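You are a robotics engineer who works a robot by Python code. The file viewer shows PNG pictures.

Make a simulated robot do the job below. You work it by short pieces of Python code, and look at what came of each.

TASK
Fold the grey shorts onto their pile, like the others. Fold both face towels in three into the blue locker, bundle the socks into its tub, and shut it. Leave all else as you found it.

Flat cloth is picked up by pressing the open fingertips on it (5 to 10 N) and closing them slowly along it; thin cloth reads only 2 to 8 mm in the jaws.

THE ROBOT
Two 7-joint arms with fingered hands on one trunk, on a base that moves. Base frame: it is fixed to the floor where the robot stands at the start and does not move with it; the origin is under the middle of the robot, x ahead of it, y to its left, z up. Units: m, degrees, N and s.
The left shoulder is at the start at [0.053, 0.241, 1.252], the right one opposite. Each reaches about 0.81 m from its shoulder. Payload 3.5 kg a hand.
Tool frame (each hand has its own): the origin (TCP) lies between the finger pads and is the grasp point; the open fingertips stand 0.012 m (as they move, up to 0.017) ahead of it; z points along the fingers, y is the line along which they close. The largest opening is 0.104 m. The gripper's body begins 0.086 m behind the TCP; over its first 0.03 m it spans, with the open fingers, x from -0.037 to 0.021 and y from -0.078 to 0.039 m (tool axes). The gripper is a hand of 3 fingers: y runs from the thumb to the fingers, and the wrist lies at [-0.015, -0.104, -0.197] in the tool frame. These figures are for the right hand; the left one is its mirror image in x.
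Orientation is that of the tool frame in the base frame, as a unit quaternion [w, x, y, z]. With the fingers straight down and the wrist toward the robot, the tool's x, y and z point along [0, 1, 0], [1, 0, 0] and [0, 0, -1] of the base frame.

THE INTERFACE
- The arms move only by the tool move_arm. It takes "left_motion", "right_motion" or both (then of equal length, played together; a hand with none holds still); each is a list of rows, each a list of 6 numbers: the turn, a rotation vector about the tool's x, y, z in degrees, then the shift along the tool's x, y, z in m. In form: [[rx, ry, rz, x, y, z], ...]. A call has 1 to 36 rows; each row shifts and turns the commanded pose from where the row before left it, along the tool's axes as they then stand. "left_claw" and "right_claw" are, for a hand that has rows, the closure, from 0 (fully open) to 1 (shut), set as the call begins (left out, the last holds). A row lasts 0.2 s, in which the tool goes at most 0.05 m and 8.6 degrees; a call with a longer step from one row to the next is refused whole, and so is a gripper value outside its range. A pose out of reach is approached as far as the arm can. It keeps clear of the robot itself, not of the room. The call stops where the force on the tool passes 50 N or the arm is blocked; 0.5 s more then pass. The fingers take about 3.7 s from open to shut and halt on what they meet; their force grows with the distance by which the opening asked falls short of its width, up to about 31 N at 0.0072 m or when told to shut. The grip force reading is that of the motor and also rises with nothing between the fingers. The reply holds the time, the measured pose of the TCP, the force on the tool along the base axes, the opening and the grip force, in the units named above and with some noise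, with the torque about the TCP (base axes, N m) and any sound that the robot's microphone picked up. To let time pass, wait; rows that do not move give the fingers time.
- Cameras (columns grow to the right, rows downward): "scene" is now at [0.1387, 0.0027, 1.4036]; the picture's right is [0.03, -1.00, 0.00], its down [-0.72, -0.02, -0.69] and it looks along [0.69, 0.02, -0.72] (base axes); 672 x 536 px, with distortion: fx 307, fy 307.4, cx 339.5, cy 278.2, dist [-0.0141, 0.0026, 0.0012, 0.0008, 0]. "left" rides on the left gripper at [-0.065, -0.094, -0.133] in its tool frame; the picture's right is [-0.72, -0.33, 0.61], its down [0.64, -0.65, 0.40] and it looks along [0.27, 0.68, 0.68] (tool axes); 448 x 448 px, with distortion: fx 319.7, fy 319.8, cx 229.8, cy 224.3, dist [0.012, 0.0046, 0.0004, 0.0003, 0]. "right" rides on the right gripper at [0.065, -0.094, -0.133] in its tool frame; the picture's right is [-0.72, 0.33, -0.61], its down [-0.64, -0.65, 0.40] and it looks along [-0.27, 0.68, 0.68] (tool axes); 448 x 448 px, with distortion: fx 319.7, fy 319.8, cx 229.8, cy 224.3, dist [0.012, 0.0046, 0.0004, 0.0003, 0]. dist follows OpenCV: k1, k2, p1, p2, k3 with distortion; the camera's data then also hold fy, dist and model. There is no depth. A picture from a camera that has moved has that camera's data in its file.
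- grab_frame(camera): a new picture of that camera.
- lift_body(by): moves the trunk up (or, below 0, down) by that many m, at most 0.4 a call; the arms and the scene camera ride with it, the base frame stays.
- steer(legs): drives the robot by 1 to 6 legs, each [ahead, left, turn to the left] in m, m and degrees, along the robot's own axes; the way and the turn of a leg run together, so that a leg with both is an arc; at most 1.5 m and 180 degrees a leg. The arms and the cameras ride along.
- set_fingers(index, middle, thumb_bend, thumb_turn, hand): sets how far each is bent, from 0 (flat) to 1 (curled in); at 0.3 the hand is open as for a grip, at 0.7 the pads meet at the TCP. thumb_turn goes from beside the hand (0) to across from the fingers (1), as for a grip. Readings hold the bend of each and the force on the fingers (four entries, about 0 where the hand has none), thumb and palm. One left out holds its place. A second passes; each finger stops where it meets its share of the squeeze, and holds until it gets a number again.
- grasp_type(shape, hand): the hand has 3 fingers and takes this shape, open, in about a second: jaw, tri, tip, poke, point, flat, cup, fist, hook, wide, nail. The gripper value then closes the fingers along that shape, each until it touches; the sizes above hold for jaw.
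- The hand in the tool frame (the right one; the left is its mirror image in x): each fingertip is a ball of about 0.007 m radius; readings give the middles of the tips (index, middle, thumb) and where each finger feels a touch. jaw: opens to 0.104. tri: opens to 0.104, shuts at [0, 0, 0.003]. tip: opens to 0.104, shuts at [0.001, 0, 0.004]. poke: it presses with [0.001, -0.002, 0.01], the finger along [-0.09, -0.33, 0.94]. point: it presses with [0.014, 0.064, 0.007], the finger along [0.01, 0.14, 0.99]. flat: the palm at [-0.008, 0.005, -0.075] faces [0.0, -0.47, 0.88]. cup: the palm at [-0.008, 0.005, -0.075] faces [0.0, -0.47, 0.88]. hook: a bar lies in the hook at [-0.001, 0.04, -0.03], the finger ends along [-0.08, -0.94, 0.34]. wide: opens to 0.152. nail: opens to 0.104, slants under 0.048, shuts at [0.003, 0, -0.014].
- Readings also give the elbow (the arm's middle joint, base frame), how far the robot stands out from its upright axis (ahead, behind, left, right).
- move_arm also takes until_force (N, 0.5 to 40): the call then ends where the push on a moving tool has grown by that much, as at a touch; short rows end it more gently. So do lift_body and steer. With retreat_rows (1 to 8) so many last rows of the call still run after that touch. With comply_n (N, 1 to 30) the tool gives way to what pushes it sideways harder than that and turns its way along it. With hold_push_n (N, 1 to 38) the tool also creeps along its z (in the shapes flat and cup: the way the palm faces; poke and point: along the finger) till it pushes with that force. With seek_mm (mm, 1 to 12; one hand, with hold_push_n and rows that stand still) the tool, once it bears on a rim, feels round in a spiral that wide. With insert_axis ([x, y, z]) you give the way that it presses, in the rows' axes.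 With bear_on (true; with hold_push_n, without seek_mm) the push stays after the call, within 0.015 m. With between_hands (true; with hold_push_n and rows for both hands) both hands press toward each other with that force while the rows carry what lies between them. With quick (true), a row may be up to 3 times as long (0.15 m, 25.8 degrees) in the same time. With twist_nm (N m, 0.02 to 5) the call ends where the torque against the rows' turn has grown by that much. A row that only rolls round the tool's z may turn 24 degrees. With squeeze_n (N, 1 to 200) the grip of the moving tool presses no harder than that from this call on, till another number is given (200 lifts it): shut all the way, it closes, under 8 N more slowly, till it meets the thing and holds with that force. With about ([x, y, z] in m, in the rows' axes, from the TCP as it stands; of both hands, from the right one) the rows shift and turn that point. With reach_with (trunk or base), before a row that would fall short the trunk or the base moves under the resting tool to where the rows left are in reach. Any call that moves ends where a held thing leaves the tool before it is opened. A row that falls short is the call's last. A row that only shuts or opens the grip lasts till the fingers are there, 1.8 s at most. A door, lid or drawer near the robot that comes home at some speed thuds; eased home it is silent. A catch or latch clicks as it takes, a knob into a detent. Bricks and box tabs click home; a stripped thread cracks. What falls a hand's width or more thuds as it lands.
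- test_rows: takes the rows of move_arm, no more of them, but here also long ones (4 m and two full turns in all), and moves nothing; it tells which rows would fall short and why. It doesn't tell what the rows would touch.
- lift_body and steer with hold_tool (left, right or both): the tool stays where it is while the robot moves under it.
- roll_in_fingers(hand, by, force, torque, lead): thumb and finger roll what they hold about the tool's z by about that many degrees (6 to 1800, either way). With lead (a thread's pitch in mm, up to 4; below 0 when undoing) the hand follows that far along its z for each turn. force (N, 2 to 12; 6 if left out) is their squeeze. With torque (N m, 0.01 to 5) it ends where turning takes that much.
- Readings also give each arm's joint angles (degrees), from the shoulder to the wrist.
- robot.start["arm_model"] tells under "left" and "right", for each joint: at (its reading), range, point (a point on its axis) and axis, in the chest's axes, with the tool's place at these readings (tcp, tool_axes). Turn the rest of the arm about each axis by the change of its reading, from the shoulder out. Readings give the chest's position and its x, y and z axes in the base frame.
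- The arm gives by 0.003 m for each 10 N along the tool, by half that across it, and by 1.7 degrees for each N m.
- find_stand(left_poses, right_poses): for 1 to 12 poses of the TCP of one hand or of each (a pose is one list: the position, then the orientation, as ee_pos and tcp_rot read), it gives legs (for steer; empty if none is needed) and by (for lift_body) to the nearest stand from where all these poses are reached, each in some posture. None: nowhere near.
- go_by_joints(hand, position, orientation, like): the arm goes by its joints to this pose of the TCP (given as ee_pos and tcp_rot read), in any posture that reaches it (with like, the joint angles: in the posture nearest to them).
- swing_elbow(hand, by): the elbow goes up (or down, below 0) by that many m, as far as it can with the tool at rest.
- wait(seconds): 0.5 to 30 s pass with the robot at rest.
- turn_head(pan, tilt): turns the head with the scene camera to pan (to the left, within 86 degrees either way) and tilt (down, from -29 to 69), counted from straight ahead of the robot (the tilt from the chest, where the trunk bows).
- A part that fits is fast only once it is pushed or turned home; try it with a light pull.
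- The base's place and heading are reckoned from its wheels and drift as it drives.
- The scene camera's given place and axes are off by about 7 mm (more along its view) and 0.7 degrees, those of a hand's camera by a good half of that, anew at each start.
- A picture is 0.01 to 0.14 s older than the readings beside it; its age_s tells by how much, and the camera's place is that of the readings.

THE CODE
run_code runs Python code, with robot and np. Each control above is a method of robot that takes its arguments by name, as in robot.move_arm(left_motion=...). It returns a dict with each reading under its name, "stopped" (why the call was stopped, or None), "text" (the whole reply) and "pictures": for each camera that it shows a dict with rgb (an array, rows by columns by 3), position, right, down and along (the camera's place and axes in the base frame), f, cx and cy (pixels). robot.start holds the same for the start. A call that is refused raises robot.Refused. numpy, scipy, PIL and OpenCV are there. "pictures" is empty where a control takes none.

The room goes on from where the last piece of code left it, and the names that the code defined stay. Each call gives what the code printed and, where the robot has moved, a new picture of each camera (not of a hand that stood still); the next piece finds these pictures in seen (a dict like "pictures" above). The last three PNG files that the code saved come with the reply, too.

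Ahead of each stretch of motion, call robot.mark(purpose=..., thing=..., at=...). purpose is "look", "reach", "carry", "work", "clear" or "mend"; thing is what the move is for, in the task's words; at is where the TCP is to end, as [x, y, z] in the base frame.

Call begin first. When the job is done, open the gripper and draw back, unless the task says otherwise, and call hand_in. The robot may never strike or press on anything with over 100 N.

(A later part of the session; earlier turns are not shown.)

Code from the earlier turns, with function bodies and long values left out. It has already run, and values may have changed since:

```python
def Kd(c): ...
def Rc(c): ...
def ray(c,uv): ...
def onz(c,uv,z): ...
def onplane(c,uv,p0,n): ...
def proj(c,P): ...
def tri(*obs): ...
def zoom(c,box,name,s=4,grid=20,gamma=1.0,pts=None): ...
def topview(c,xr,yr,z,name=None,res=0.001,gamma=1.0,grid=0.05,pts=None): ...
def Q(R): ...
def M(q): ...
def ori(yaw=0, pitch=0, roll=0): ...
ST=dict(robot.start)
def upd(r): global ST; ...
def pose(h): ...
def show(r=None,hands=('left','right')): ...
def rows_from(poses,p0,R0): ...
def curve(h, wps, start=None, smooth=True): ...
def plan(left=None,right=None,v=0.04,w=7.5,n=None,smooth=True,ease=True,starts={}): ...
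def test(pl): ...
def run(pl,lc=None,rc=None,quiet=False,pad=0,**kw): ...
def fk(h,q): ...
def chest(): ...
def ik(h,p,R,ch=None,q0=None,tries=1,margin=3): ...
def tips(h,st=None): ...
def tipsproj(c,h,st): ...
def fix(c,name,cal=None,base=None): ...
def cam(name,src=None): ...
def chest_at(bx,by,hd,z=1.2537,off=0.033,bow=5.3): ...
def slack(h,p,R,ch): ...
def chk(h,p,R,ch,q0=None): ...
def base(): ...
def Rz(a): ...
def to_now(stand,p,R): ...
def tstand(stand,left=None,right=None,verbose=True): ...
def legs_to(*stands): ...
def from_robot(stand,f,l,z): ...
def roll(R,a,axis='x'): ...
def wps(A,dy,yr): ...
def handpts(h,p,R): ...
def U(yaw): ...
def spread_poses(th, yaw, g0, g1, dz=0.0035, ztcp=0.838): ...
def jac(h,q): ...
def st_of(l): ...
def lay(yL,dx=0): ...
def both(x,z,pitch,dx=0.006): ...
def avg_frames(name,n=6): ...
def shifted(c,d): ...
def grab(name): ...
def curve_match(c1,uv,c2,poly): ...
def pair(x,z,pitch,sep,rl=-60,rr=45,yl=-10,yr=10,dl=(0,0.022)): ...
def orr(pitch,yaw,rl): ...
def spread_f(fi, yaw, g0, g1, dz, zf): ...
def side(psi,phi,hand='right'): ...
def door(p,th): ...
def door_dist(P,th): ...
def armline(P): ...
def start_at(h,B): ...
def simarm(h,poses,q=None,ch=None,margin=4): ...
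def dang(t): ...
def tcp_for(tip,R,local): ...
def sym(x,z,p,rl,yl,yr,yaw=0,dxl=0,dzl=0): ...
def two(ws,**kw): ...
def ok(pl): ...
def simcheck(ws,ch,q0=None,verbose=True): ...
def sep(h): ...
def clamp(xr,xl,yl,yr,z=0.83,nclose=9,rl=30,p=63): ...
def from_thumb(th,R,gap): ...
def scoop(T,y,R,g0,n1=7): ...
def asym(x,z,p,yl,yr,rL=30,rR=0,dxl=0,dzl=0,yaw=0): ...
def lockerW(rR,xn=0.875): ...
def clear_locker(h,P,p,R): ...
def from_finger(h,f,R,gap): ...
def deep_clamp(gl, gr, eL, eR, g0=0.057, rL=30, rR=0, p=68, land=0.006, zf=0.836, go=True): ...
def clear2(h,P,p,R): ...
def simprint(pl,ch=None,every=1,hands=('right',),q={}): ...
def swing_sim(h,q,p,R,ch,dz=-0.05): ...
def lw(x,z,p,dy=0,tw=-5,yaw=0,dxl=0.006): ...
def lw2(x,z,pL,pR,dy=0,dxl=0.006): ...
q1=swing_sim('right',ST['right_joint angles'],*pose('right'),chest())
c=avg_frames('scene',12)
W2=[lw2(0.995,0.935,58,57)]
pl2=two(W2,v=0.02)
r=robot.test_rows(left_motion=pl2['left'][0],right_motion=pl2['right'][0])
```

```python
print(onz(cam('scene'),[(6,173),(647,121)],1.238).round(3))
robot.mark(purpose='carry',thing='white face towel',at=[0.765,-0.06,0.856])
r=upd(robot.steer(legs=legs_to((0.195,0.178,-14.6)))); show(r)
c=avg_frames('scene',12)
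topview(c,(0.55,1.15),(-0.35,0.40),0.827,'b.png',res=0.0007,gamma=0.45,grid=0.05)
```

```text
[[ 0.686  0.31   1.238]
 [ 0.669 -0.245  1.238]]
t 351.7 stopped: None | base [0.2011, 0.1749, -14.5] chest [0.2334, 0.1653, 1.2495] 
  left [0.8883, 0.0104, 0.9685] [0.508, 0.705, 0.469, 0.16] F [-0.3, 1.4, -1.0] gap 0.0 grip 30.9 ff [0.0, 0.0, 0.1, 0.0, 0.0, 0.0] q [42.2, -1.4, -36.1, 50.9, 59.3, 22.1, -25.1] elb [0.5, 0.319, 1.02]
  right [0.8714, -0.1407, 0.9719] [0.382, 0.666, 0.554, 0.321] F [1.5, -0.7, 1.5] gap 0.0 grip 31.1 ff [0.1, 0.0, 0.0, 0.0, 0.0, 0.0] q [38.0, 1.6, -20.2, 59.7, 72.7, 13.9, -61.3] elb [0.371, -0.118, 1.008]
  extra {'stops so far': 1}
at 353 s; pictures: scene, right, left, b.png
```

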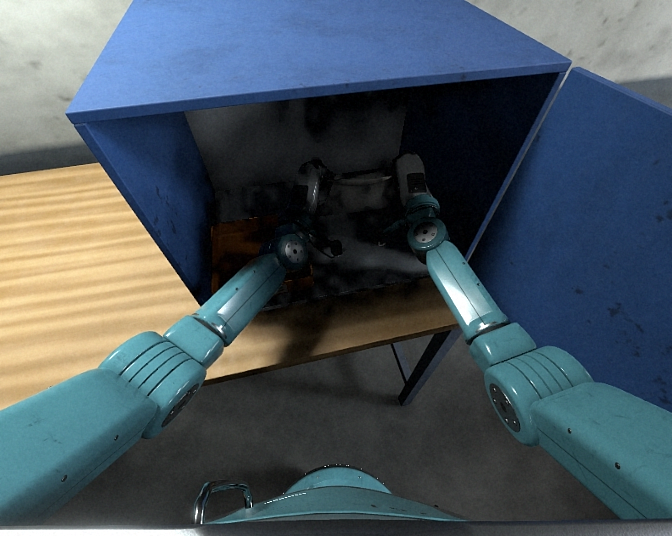

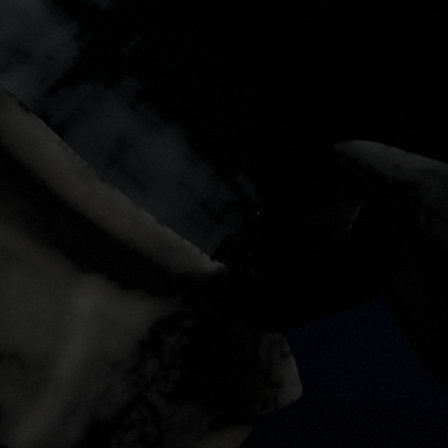

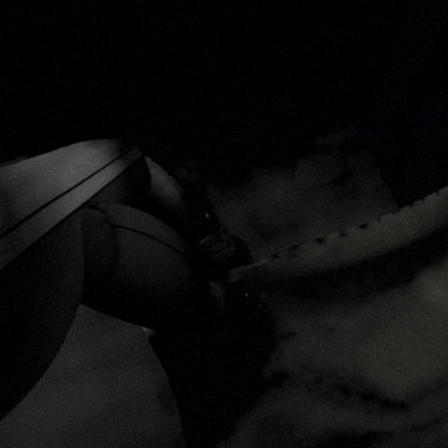

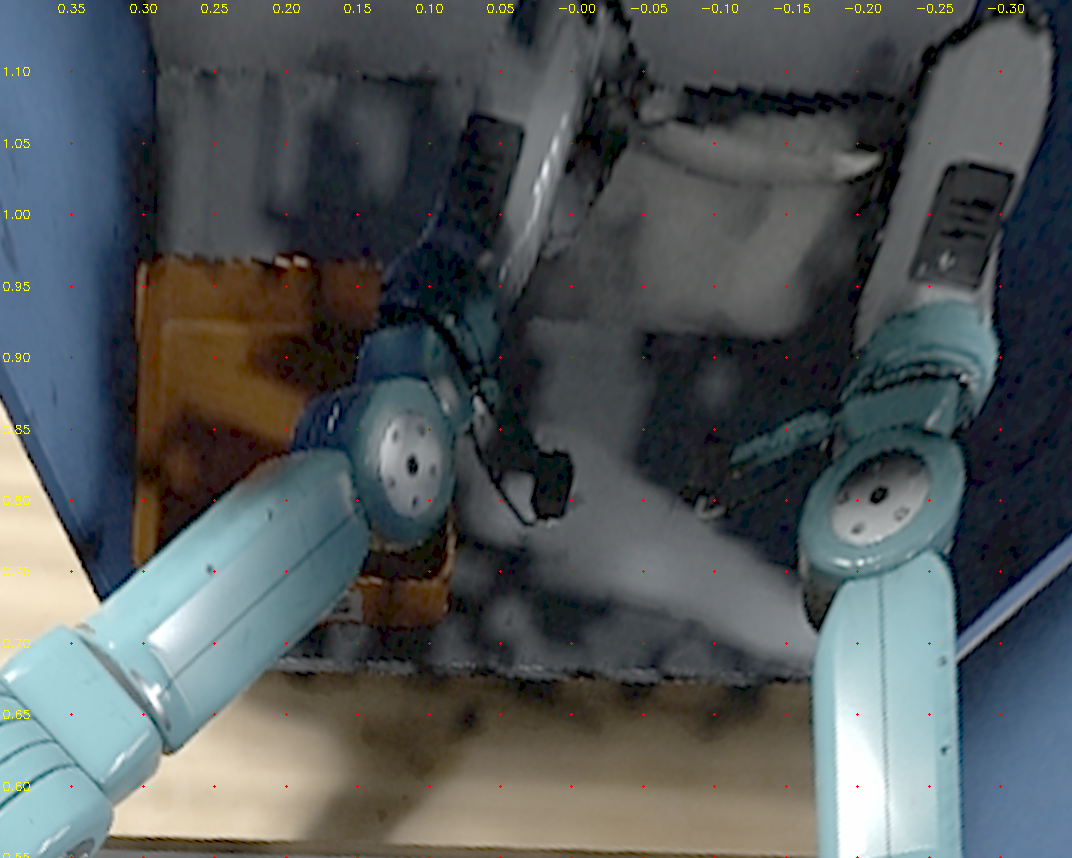

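```python
a_,b_=0.0125,-0.143
def lw3(x,z,p,dxl=0.006): return lw(x,z,p,yaw=-3,dxl=dxl)[0],lw(x,z,p,tw=-8)[1]
pl2=two([lw3(0.866,0.935,56,0.009),lw3(0.83,0.897,48),lw3(0.772,0.856,41)],v=0.02); simprint(pl2,every=2,hands=('left','right'))
if ok(pl2):
    run(pl2,pad=1)
c=avg_frames('scene',12)
topview(c,(0.6,1.05),(-0.30,0.32),0.838,'b.png',res=0.0006,gamma=0.45,grid=0.05)
```

```text
left 0 [0.886 0.011 0.96 ] elb [0.497 0.317 1.018] wr [0.702 0.138 0.955] clr [0.396 0.242 0.111] [ 42.  -2. -36.  51.  60.  22. -26.]
left 2 [0.871 0.012 0.929] elb [0.477 0.311 1.006] wr [0.683 0.134 0.937] clr [0.394 0.244 0.14 ] [ 37.  -4. -31.  52.  62.  21. -31.]
left 4 [0.844 0.012 0.904] elb [0.444 0.304 0.989] wr [0.658 0.134 0.93 ] clr [0.265 0.244 0.166] [ 30.  -8. -23.  58.  65.  14. -42.]
left 6 [0.816 0.012 0.881] elb [0.409 0.293 0.978] wr [0.632 0.134 0.921] clr [0.268 0.244 0.198] [ 24. -12. -16.  63.  66.   8. -51.]
left 8 [0.786 0.012 0.861] elb [0.372 0.277 0.974] wr [0.605 0.134 0.912] clr [0.271 0.244 0.198] [ 17. -18.  -9.  68.  65.   3. -58.]
left 9 [0.778 0.012 0.856] elb [0.364 0.274 0.973] wr [0.598 0.134 0.911] clr [0.272 0.244 0.198] [ 16. -19.  -8.  69.  72.   2. -66.]
right 0 [ 0.871 -0.141  0.963] elb [ 0.371 -0.122  1.009] wr [ 0.649 -0.118  0.975] clr [0.119 0.081 0.35 ] [ 38.   2. -22.  58.  72.  14. -59.]
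right 2 [ 0.863 -0.143  0.928] elb [ 0.366 -0.129  1.007] wr [ 0.642 -0.127  0.957] clr [0.111 0.076 0.356] [ 38.   4. -23.  56.  73.  12. -57.]
right 4 [ 0.838 -0.143  0.904] elb [ 0.351 -0.06   0.99 ] wr [ 0.62  -0.128  0.952] clr [0.113 0.075 0.356] [ 30. -11.   6.  64.  67.  -7. -79.]
right 6 [ 0.81  -0.143  0.881] elb [ 0.339 -0.027  0.987] wr [ 0.596 -0.128  0.945] clr [0.097 0.074 0.356] [ 27. -17.  17.  70.  52. -16. -75.]
right 8 [ 0.78  -0.143  0.861] elb [ 0.319 -0.013  0.979] wr [ 0.57  -0.129  0.938] clr [0.099 0.073 0.439] [ 22. -19.  18.  76.  43. -20. -68.]
right 9 [ 0.772 -0.143  0.856] elb [ 0.313 -0.012  0.977] wr [ 0.564 -0.129  0.936] clr [0.1   0.073 0.442] [ 21. -19.  18.  78.  41. -21. -66.]
10 rows: every row is in reach
t 355.7 stopped: None | base [0.201, 0.175, -14.5] chest [0.2335, 0.1652, 1.2496] 
  left [0.7776, 0.0124, 0.856] [0.413, 0.719, 0.556, 0.06] F [0.3, 0.9, -0.4] gap 0.0 grip 31.2 ff [0.1, 0.0, 0.1, 0.0, 0.0, 0.1] q [23.2, -1.4, -37.3, 68.7, 103.5, 23.1, -69.0] elb [0.417, 0.34, 0.968]
  right [0.7721, -0.1427, 0.8562] [0.264, 0.706, 0.615, 0.231] F [1.3, -0.6, 2.1] gap 0.0 grip 31.1 ff [0.0, 0.0, 0.1, 0.0, 0.0, 0.1] q [29.7, 22.3, -43.7, 77.5, 134.8, 26.3, -97.7] elb [0.299, -0.2, 0.995]
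  extra {"left joints allow a turn about the tool's z of": [320.0, -10.0], "right joints allow a turn about the tool's z of": [90.0, -280.0], 'stops so far': 1}
at 356 s; pictures: scene, right, left, b.png
```

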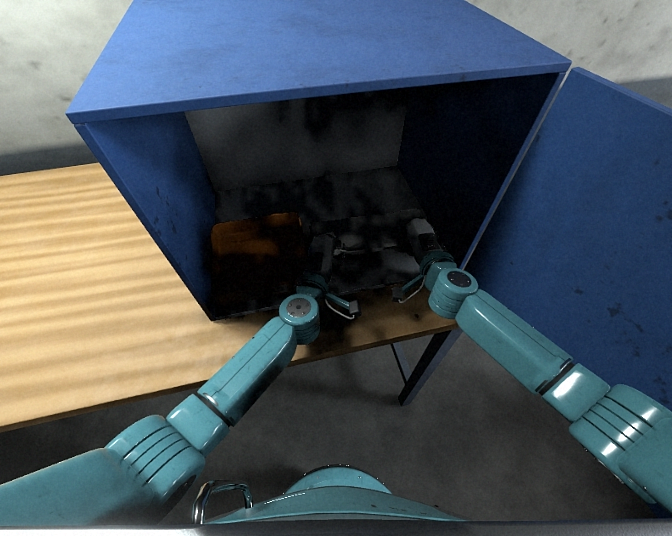

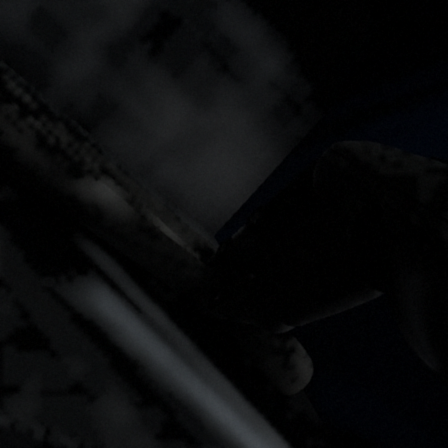

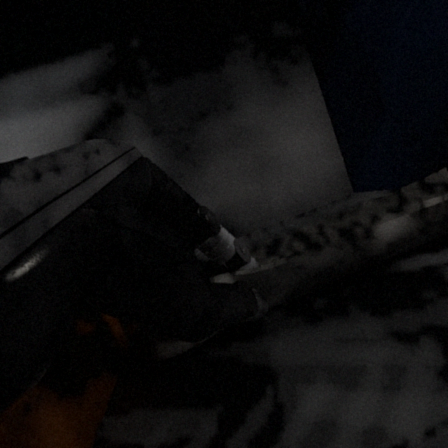

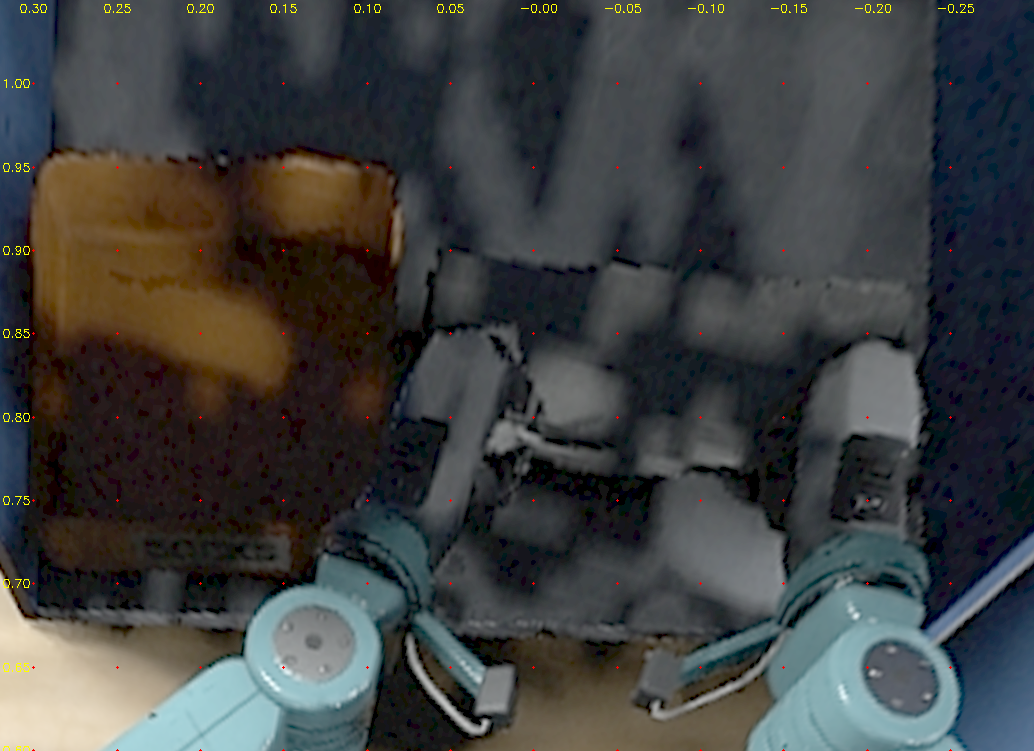

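```python
robot.mark(purpose='clear',thing='white face towel',at=[0.62,-0.03,0.868])
pl=two([lw3(0.769,0.868,41)],n=9,ease=False)
run(pl,lc=0.5,rc=0.5); print(tips('left').round(3),tips('right').round(3))
if ST['right_elbow'][1]>-0.225:
    r=upd(robot.steer(legs=legs_to((0.06,0.205,-14.5)))); show(r)
c=avg_frames('scene',12)
topview(c,(0.6,1.05),(-0.30,0.32),0.838,'b.png',res=0.0006,gamma=0.45,grid=0.05)
```

```text
t 357.9 stopped: None | base [0.2009, 0.175, -14.5] chest [0.2332, 0.1653, 1.2495] 
  left [0.776, 0.0122, 0.8684] [0.411, 0.719, 0.558, 0.056] F [0.0, 0.7, -0.1] gap 0.0546 grip 0.0 ff [0.1, 0.1, 0.0, 0.1, 1.3, 0.0] q [22.8, -0.9, -37.2, 72.4, 111.4, 23.9, -77.1] elb [0.416, 0.343, 0.967]
  right [0.7684, -0.1436, 0.8679] [0.265, 0.707, 0.614, 0.231] F [1.2, -0.5, 2.9] gap 0.0552 grip 0.0 ff [0.0, 0.1, 0.1, 0.0, 1.9, 0.0] q [30.2, 24.4, -45.0, 81.0, 138.9, 28.6, -100.0] elb [0.297, -0.21, 0.999]
  extra {'left_touch': [None, None, [0.0059, -0.0405, 0.0109]], 'right_touch': [None, None, [0.0041, -0.0413, 0.0119]], "left joints allow a turn about the tool's z of": [330.0, -10.0], "right joints allow a turn about the tool's z of": [90.0, -280.0], 'stops so far': 1}
[[0.801 0.004 0.89 ]
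 [0.807 0.018 0.884]
 [0.75  0.013 0.843]] [[ 0.796 -0.141  0.886]
 [ 0.794 -0.158  0.887]
 [ 0.743 -0.14   0.841]]
t 359.5 stopped: None | base [0.0643, 0.2019, -14.5] chest [0.0963, 0.1954, 1.2496] 
  left [0.6385, 0.0414, 0.8681] [0.413, 0.718, 0.558, 0.053] F [0.3, 0.8, -0.9] gap 0.0524 grip 0.1 ff [0.0, 0.1, 0.0, 0.1, 0.0, 0.0] q [22.6, -1.0, -37.0, 72.3, 110.7, 23.6, -76.1] elb [0.279, 0.373, 0.967]
  right [0.6312, -0.1144, 0.8678] [0.265, 0.707, 0.614, 0.231] F [0.9, -0.9, 1.4] gap 0.0526 grip 0.0 ff [0.0, 0.0, 0.0, 0.1, 0.0, 0.0] q [30.2, 24.4, -45.0, 80.9, 138.7, 28.5, -99.9] elb [0.16, -0.18, 0.999]
  extra {'stops so far': 1}
at 360 s; pictures: scene, right, left, b.png
```

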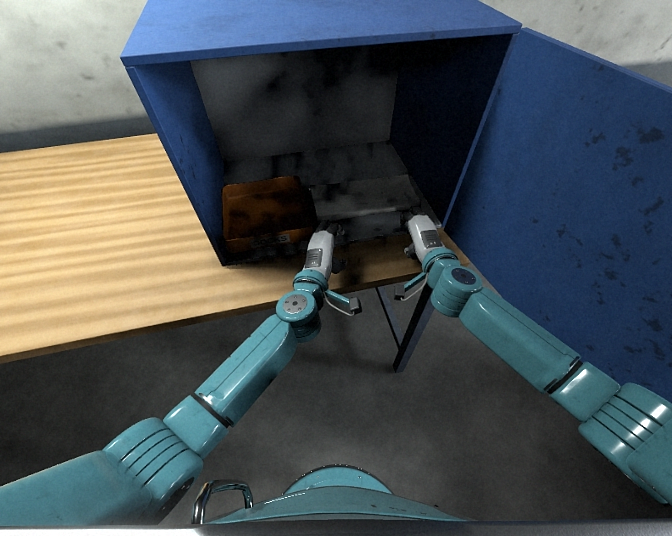

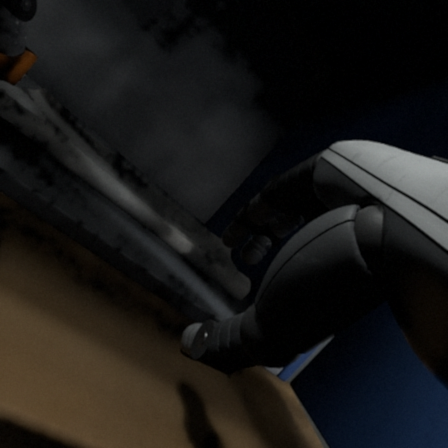

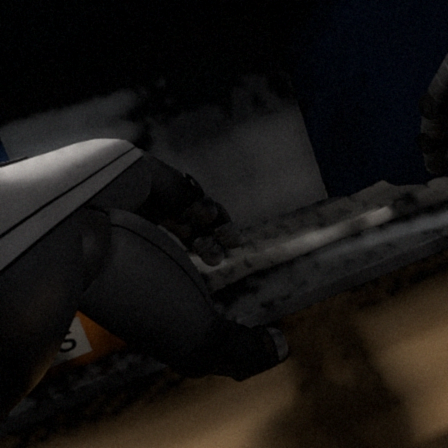

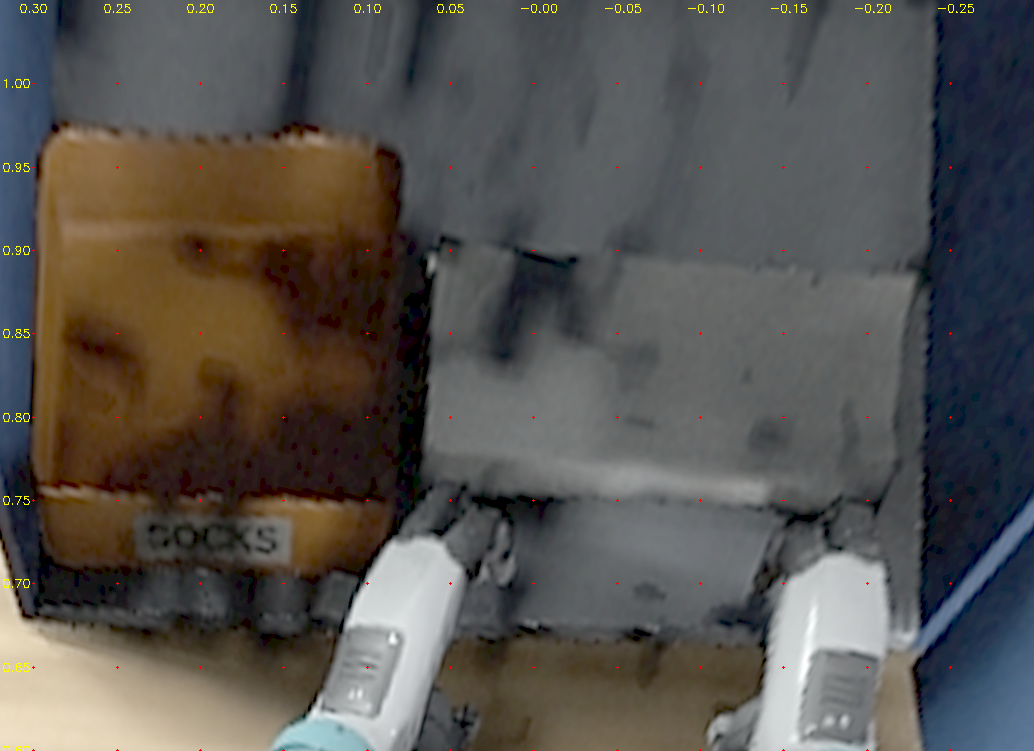

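```python
cl=avg_frames('left',12);cr=avg_frames('right',12)
zoom(cl,(100,120,448,380),'a.png',s=3,gamma=0.4)
zoom(cr,(0,20,348,380),'c.png',s=3,gamma=0.4)
zoom(c,(280,150,460,260),'b.png',s=7,gamma=0.45)
```

```text
at 360 s; pictures: a.png, c.png, b.png
```

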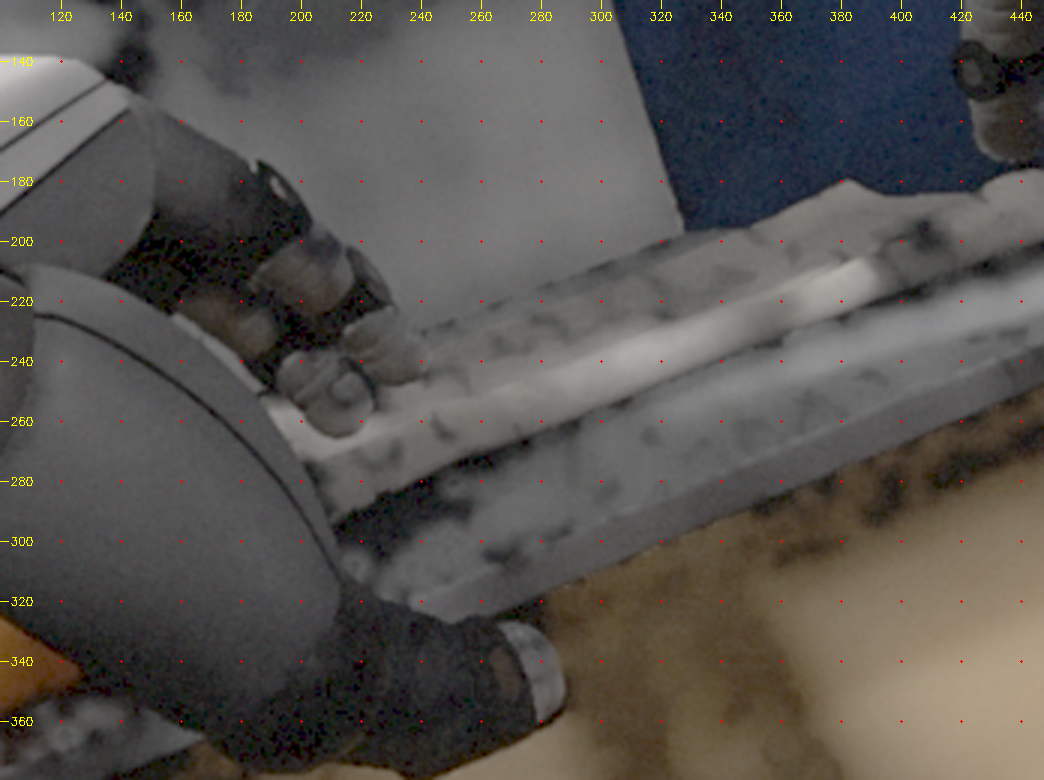

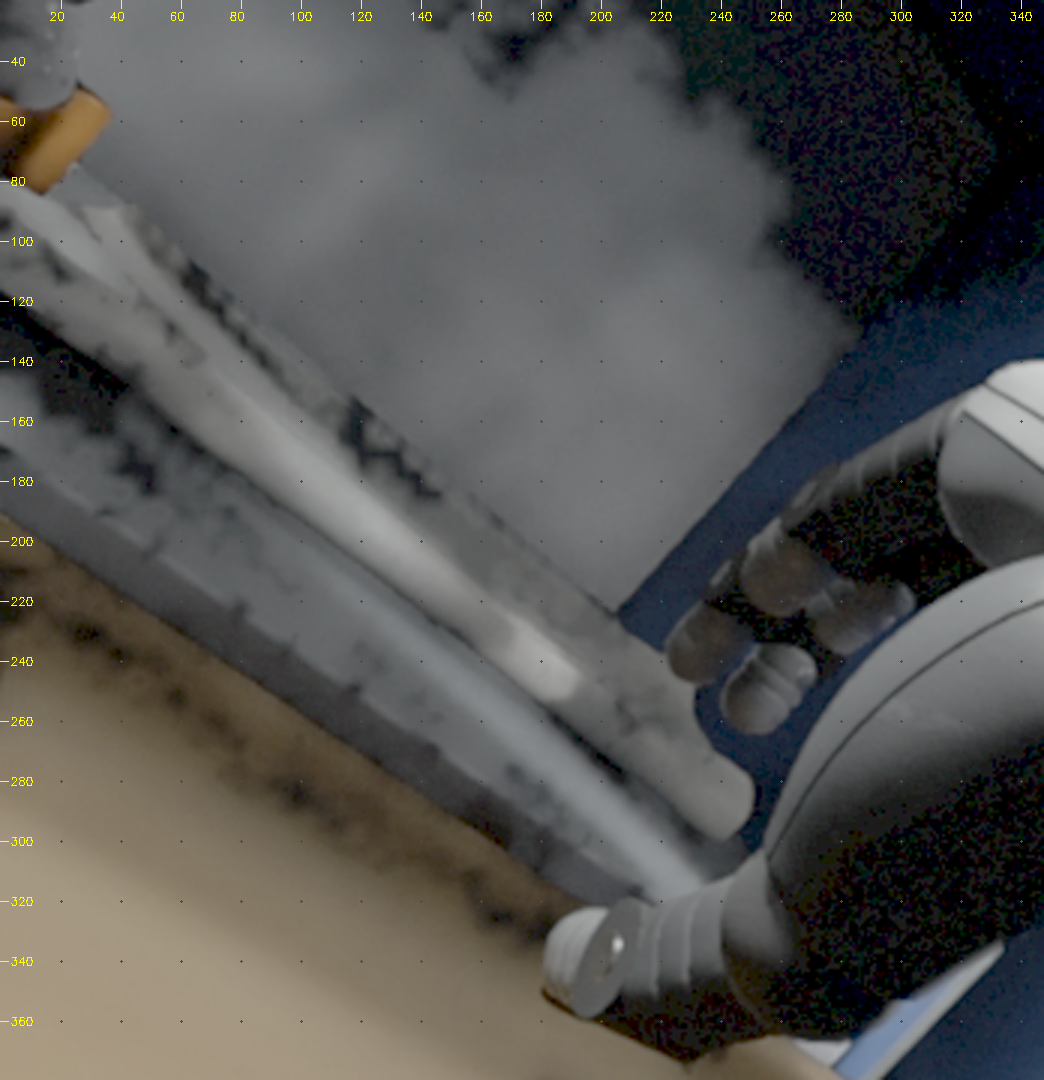

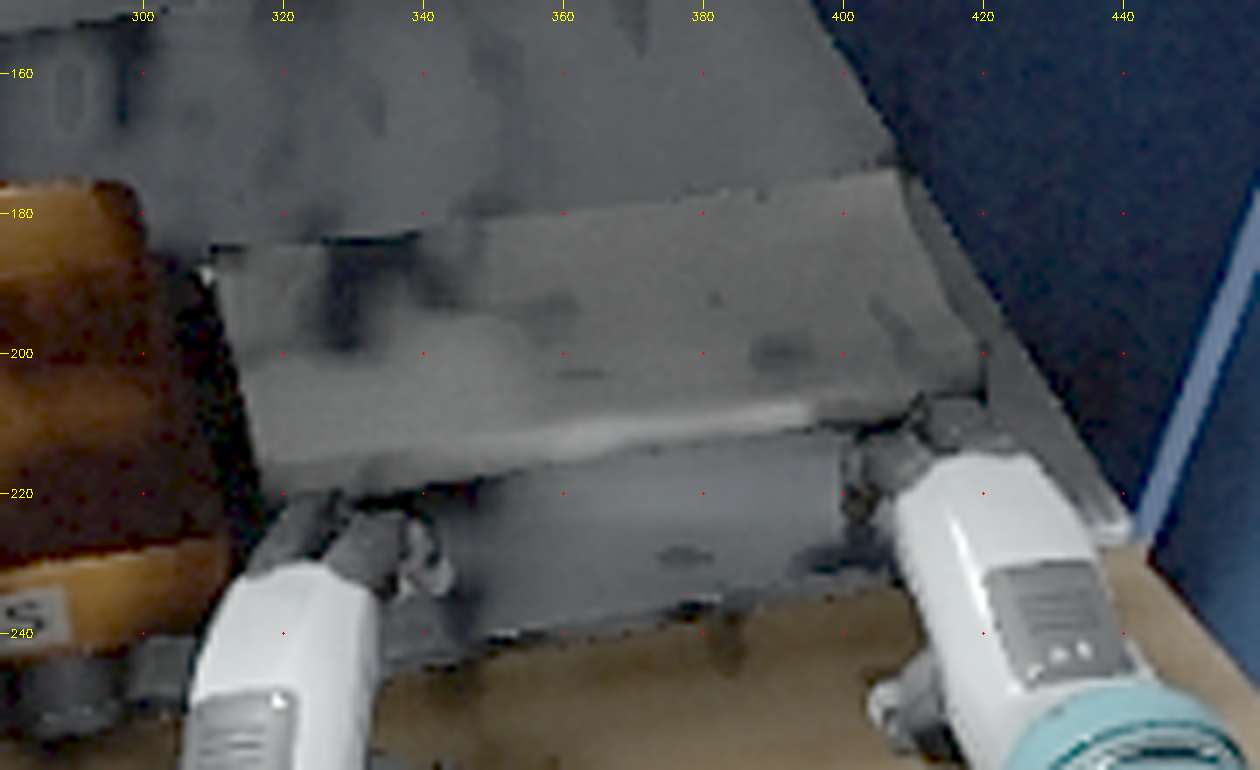

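```python
robot.mark(purpose='reach',thing='yellow face towel',at=[1.02,1.51,0.84])
r=upd(robot.steer(legs=legs_to((0.03,0.40,-12),(0.08,0.86,0)))); show(r)
c=avg_frames('scene',10); cA=c
zoom(c,(20,100,240,260),'a.png',s=6)
```

```text
t 367.6 stopped: stopped in leg 2: the robot was blocked (the scanner: something stands in an arm's way); the commanded pose is now the measured one | base [0.0574, 0.5378, -8.8] chest [0.0931, 0.5357, 1.2496] 
  left [0.6483, 0.4395, 0.8678] [0.41, 0.688, 0.595, 0.074] F [-0.3, 1.2, -0.8] gap 0.0524 grip 0.1 ff [0.0, 0.1, 0.0, 0.1, 0.1, 0.0] q [22.6, -0.9, -37.0, 72.3, 110.6, 23.6, -76.1] elb [0.256, 0.731, 0.967]
  right [0.6573, 0.2835, 0.8675] [0.252, 0.674, 0.65, 0.244] F [0.8, -0.3, 1.4] gap 0.0526 grip 0.1 ff [0.0, 0.0, 0.1, 0.0, 0.0, 0.1] q [30.2, 24.4, -45.0, 80.9, 138.7, 28.5, -99.9] elb [0.195, 0.169, 0.999]
  extra {'stops so far': 2, 'stopped in leg 2': "the robot was blocked (the scanner: something stands in an arm's way); the commanded pose is now the measured one"}
at 368 s; pictures: scene, right, left, a.png
```

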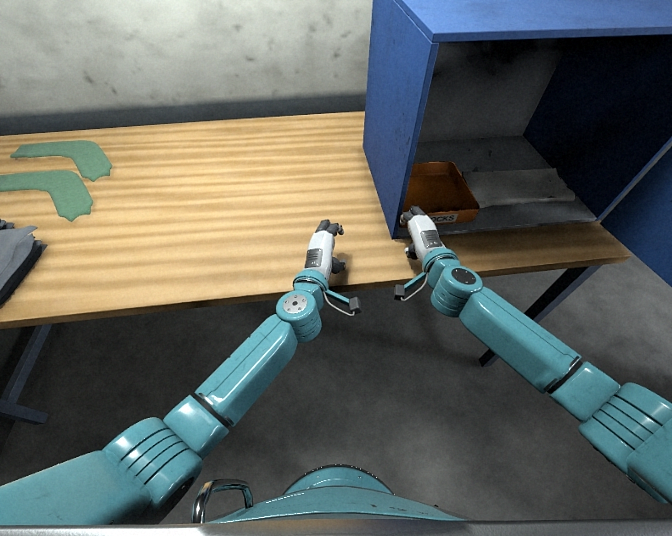

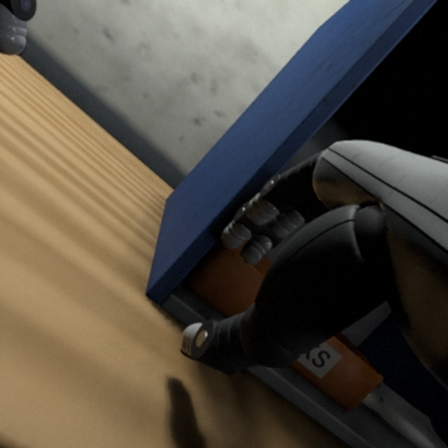

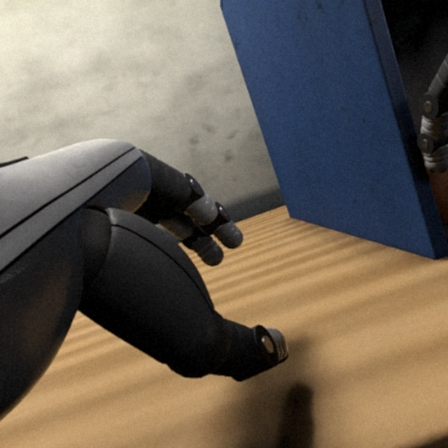

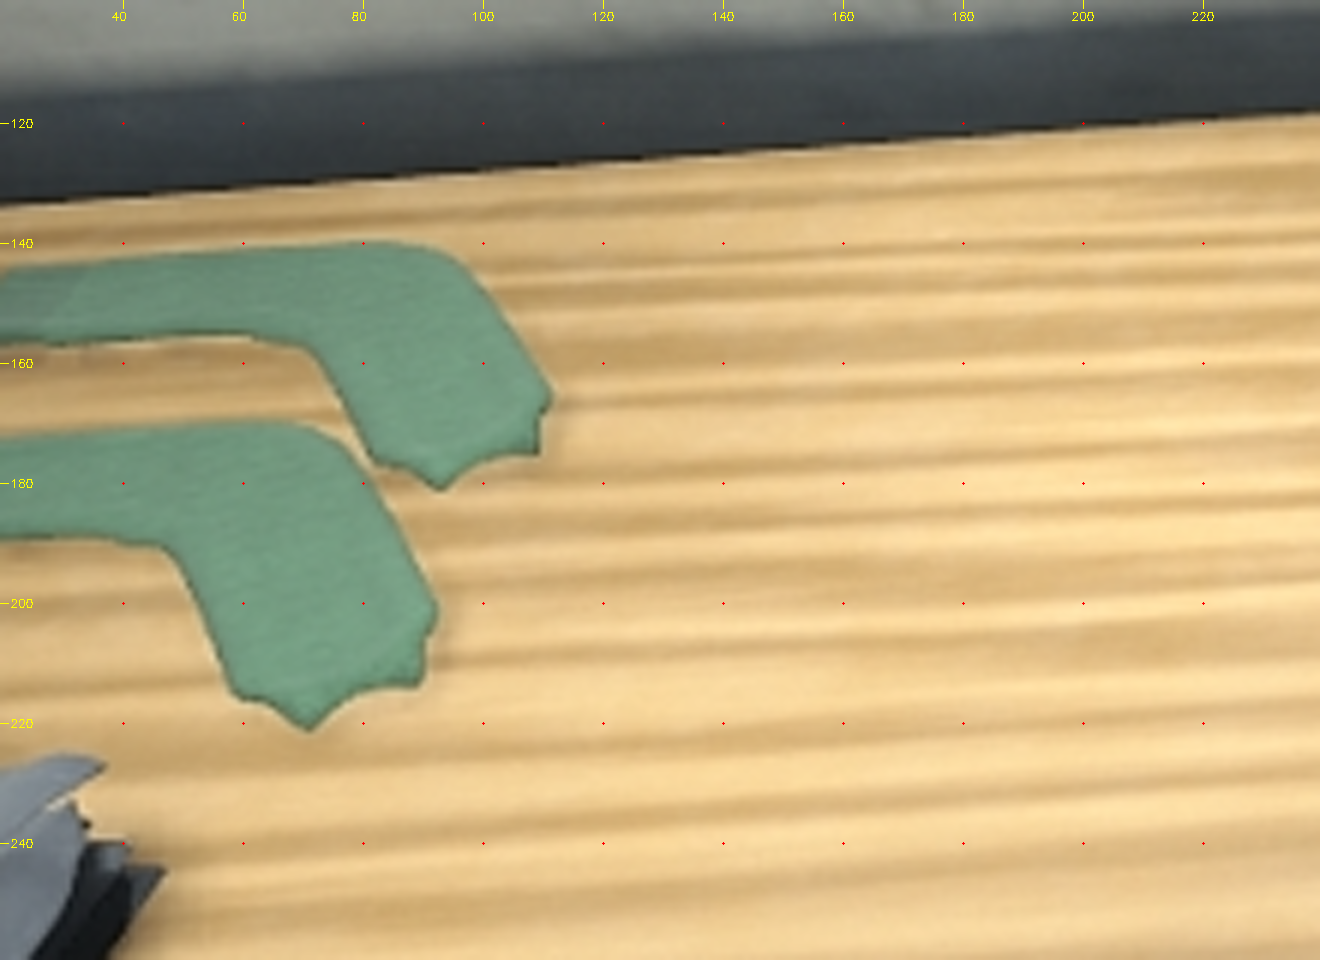

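```python
b=base()
pl=plan(left=[(from_robot(b,0.55,0.05,0.92),Rz(b[2])@orr(35,0,-20)),(from_robot(b,0.50,0.22,1.01),Rz(b[2])@orr(20,0,-10))],
        right=[(from_robot(b,0.55,-0.17,0.90),Rz(b[2])@orr(38,0,5)),(from_robot(b,0.44,-0.22,0.99),Rz(b[2])@orr(20,0,20))],v=0.04)
if ok(pl):
    run(pl)
    r=upd(robot.steer(legs=legs_to((0.14,0.90,-3),(0.35,1.19,-8)))); show(r)
    r=upd(robot.turn_head(pan=25,tilt=42))
c=avg_frames('scene',10); cB=c
```

```text
9 rows: left hand would fall short: row 5, 6, 7, 8, 9 (row 5: joint 5 at its end (1 is at the shoulder); short by 0.024 m and 3.0 degrees; another posture of the arm reaches the last pose; with reach_with the robot looks for a place from which the rows are in reach)
right hand would fall short: row 8, 9 (row 8: joint 3, 5 at its end (1 is at the shoulder); short by 0.007 m and 1.0 degrees; another posture of the arm reaches the last pose; with reach_with the robot looks for a place from which the rows are in reach)
at 368 s; pictures: scene
```

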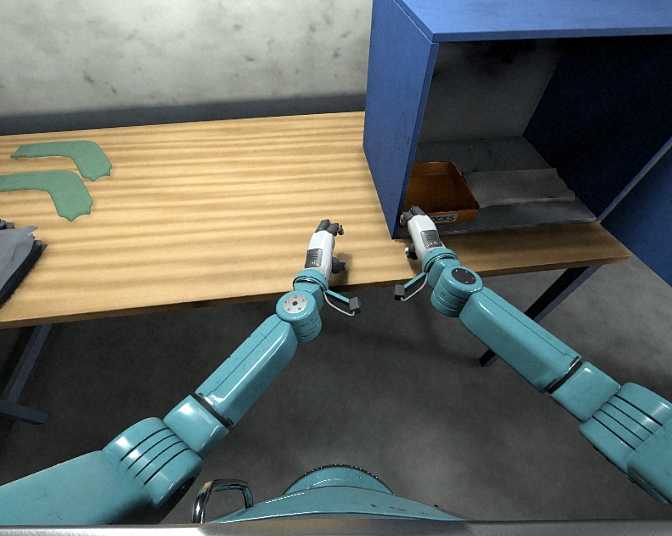

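```python
b=base()
pl=plan(left=[(from_robot(b,0.55,0.06,0.93),Rz(b[2])@orr(42,5,-30))],right=[(from_robot(b,0.52,-0.17,0.93),Rz(b[2])@orr(45,5,5))],v=0.04)
if ok(pl):
    run(pl)
    r=upd(robot.go_by_joints(hand='left',position=from_robot(b,0.50,0.22,1.01).tolist(),orientation=list(Q(Rz(b[2])@orr(20,0,-10))),like=[10,15,-15,105,20,-50,20])); show(r,('left',))
    r=upd(robot.go_by_joints(hand='right',position=from_robot(b,0.44,-0.22,0.99).tolist(),orientation=list(Q(Rz(b[2])@orr(20,0,20))),like=[5,15,-15,110,20,-50,20])); show(r,('right',))
```

```text
5 rows: every row is in reach
t 369.1 stopped: None | base [0.0574, 0.5378, -8.8] chest [0.0931, 0.5357, 1.2495] 
  left [0.6096, 0.5128, 0.9302] [0.439, 0.716, 0.542, 0.037] F [0.2, 0.8, -1.2] gap 0.0521 grip 0.0 ff [0.1, 0.1, 0.0, 0.0, 0.0, 0.0] q [19.0, 23.0, -42.2, 101.0, 139.9, 25.0, -88.8] elb [0.251, 0.856, 0.975]
  right [0.5451, 0.2905, 0.9299] [0.274, 0.663, 0.644, 0.266] F [1.6, -0.6, 1.5] gap 0.0526 grip 0.0 ff [0.0, 0.0, 0.0, 0.2, 0.0, 0.0] q [14.3, 38.8, -43.3, 115.4, 138.9, 42.9, -103.0] elb [0.107, 0.114, 1.006]
  extra {"left joints allow a turn about the tool's z of": [330.0, -60.0], "right joints allow a turn about the tool's z of": [80.0, -110.0], 'stops so far': 2}
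t 372.2 stopped: None | base [0.0574, 0.5378, -8.8] chest [0.0929, 0.5357, 1.2502] 
  left [0.585, 0.6788, 1.0099] [0.186, 0.755, 0.627, 0.046] F [0.1, 0.7, -1.1] gap 0.0521 grip 0.0 ff [0.0, 0.0, 0.0, 0.0, 0.0, 0.0] q [24.3, 45.5, -25.1, 130.1, 20.6, -69.6, 49.5] elb [0.276, 0.96, 1.048]
  extra {'stops so far': 2}
t 375.5 stopped: None | base [0.0574, 0.5378, -8.8] chest [0.0931, 0.5357, 1.2496] 
  right [0.4582, 0.2524, 0.9905] [0.016, 0.716, 0.655, 0.241] F [0.1, 0.1, 1.3] gap 0.0526 grip 0.1 ff [0.0, 0.1, 0.0, 0.0, 0.0, 0.0] q [0.4, 50.5, -9.0, 137.4, 26.8, -54.1, 49.8] elb [0.051, 0.066, 1.051]
  extra {'stops so far': 2}
at 375 s; pictures: scene, right, left
```

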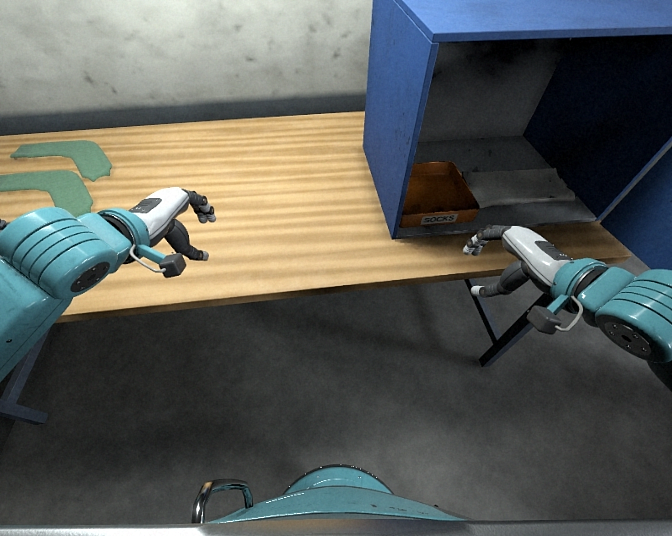

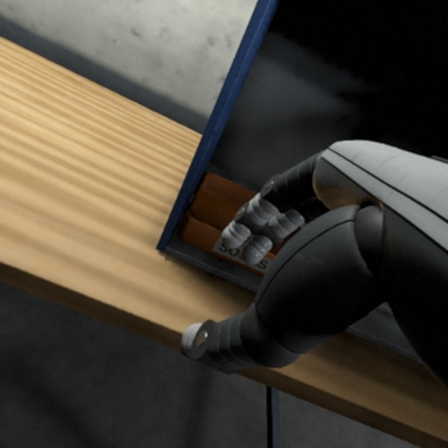

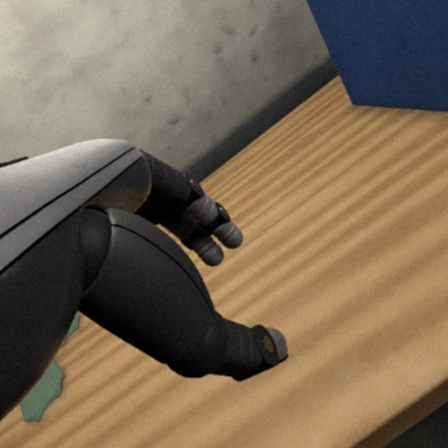

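```python
r=upd(robot.steer(legs=legs_to((0.14,0.90,-4),(0.34,1.17,-6)))); show(r)
r=upd(robot.turn_head(pan=22,tilt=40))
c=avg_frames('scene',10); cB=c
topview(c,(0.85,1.3),(1.35,1.8),0.83,'a.png',res=0.0005,grid=0.05)
```

```text
t 379.7 stopped: None | base [0.3361, 1.1577, -6.0] chest [0.3691, 1.1526, 1.2496] 
  left [0.8542, 1.3186, 1.0103] [0.184, 0.741, 0.644, 0.051] F [-0.3, 0.6, -0.8] gap 0.0521 grip 0.1 ff [0.1, 0.1, 0.1, 0.0, 0.0, 0.0] q [24.5, 45.5, -25.0, 130.1, 20.8, -69.6, 49.3] elb [0.533, 1.585, 1.048]
  right [0.7471, 0.8874, 0.9899] [0.011, 0.7, 0.672, 0.241] F [0.3, -0.4, 1.9] gap 0.0526 grip 0.0 ff [0.1, 0.1, 0.0, 0.0, 0.0, 0.0] q [0.4, 50.4, -9.2, 137.3, 26.7, -54.1, 49.7] elb [0.35, 0.683, 1.05]
  extra {'stops so far': 2}
at 381 s; pictures: scene, right, left, a.png
```

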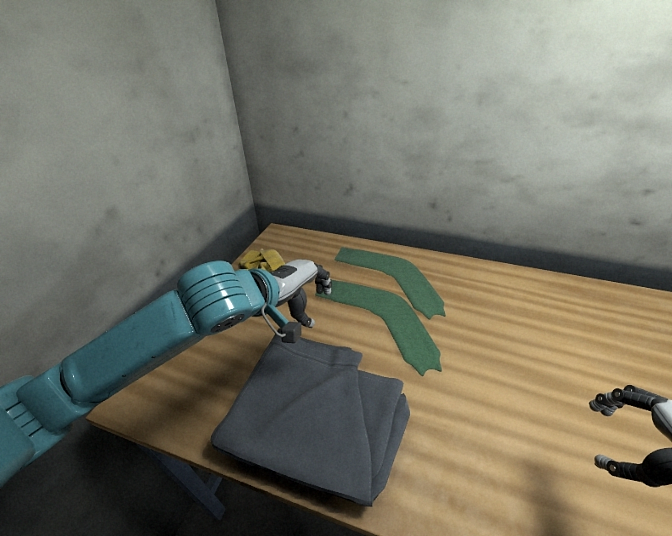

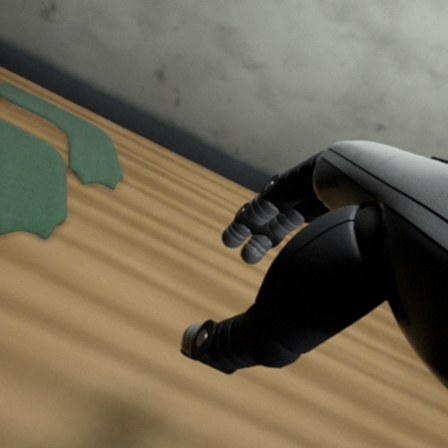

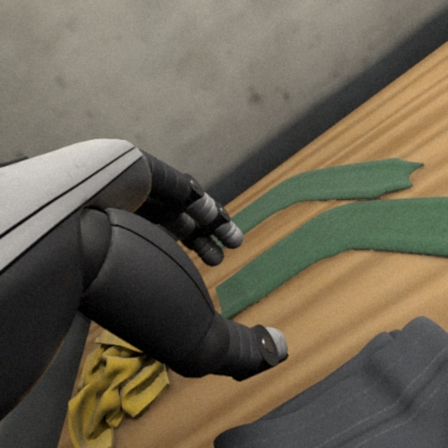

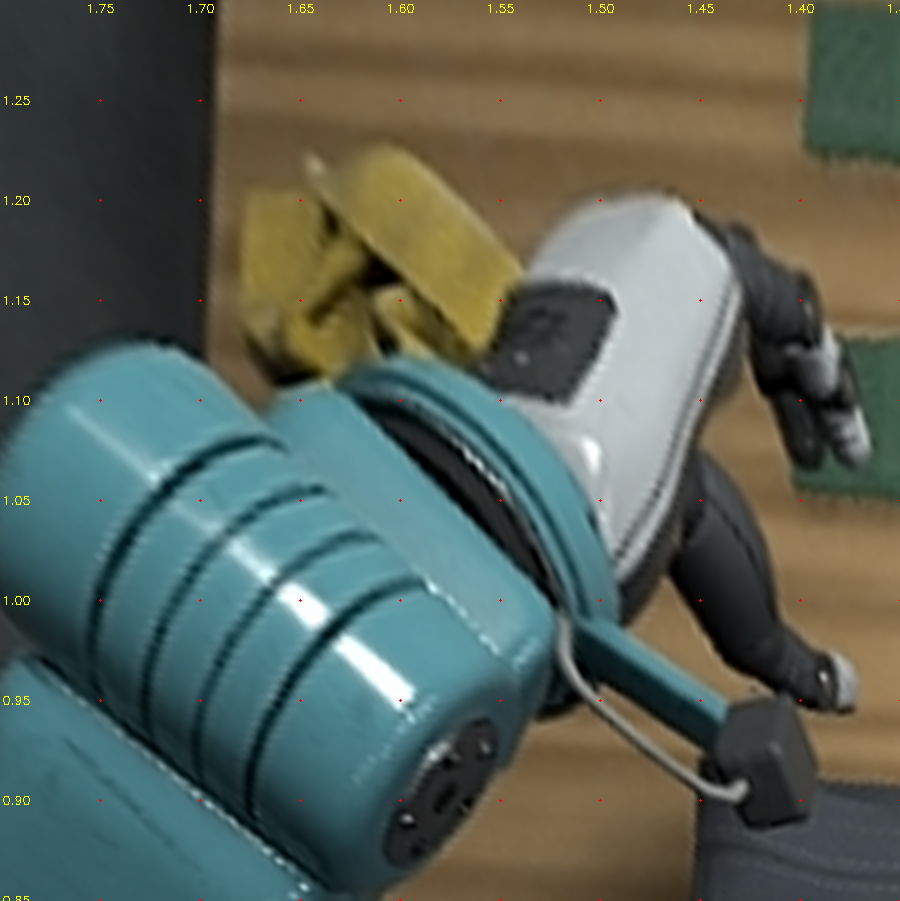

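```python
cl=avg_frames('left',10); clB=cl
zoom(cl,(50,310,230,448),'a.png',s=7,gamma=0.7,pts=[proj(cl,[1.022,1.484,0.825])])
print(onz(cl,[(168,385),(216,287),(223,318)],0.824).round(3), onz(c,[(335,260),(340,249),(422,375),(441,371)],0.824).round(3))
```

```text
[[1.027 1.508 0.824]
 [1.14  1.402 0.824]
 [1.068 1.407 0.824]] [[1.231 1.396 0.824]
 [1.293 1.397 0.824]
 [0.887 1.104 0.824]
 [0.908 1.065 0.824]]
at 381 s; pictures: a.png
```

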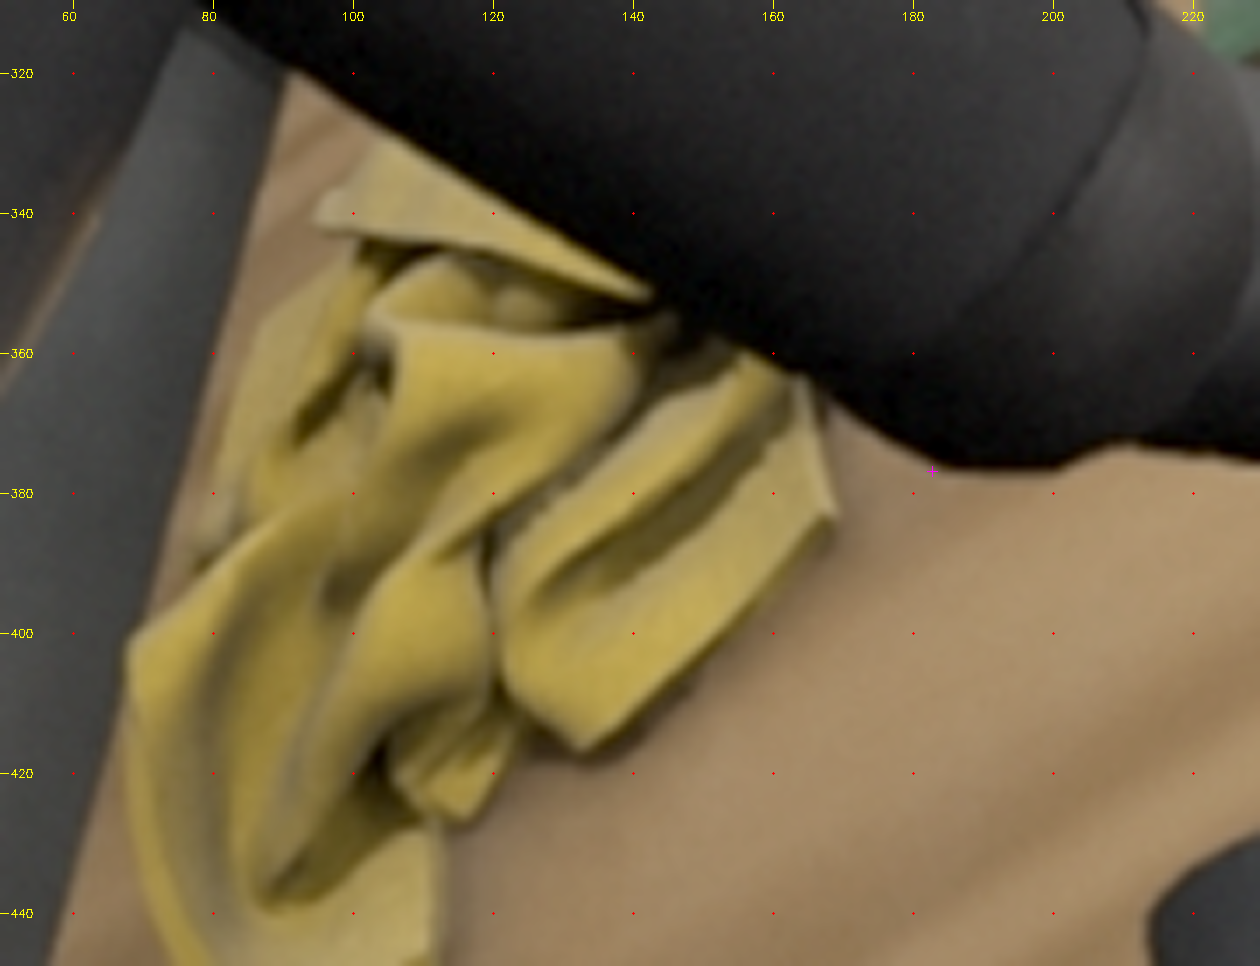

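```python
print(onz(cl,[(168.5,383.5),(163,363),(133,417)],0.828).round(3))
pl=plan(left=[([0.93,1.42,0.985],ori(15,15)),([0.995,1.482,0.915],ori(25,8))],v=0.04)
if ok(pl): run(pl)
cl=avg_frames('left',8); c=avg_frames('scene',8)
zoom(cl,(100,150,448,448),'a.png',s=3,gamma=0.7)
topview(cl,(0.92,1.2),(1.42,1.7),0.828,'b.png',res=0.0003,grid=0.02,gamma=0.7)
```

```text
[[1.024 1.504 0.828]
 [1.063 1.511 0.828]
 [1.015 1.562 0.828]]
8 rows: every row is in reach
t 383.0 stopped: None | base [0.3365, 1.1582, -6.0] chest [0.3698, 1.1537, 1.2496] 
  left [0.9952, 1.4821, 0.9148] [0.036, 0.536, 0.841, 0.06] F [-0.3, 1.0, -0.6] gap 0.0521 grip 0.1 ff [0.0, 0.0, 0.0, 0.0, 0.0, 0.0] q [42.5, 33.5, -26.8, 79.7, 9.6, -71.6, 49.1] elb [0.607, 1.527, 1.057]
  extra {"left joints allow a turn about the tool's z of": [90.0, -70.0], 'stops so far': 2}
at 383 s; pictures: scene, left, a.png, b.png
```

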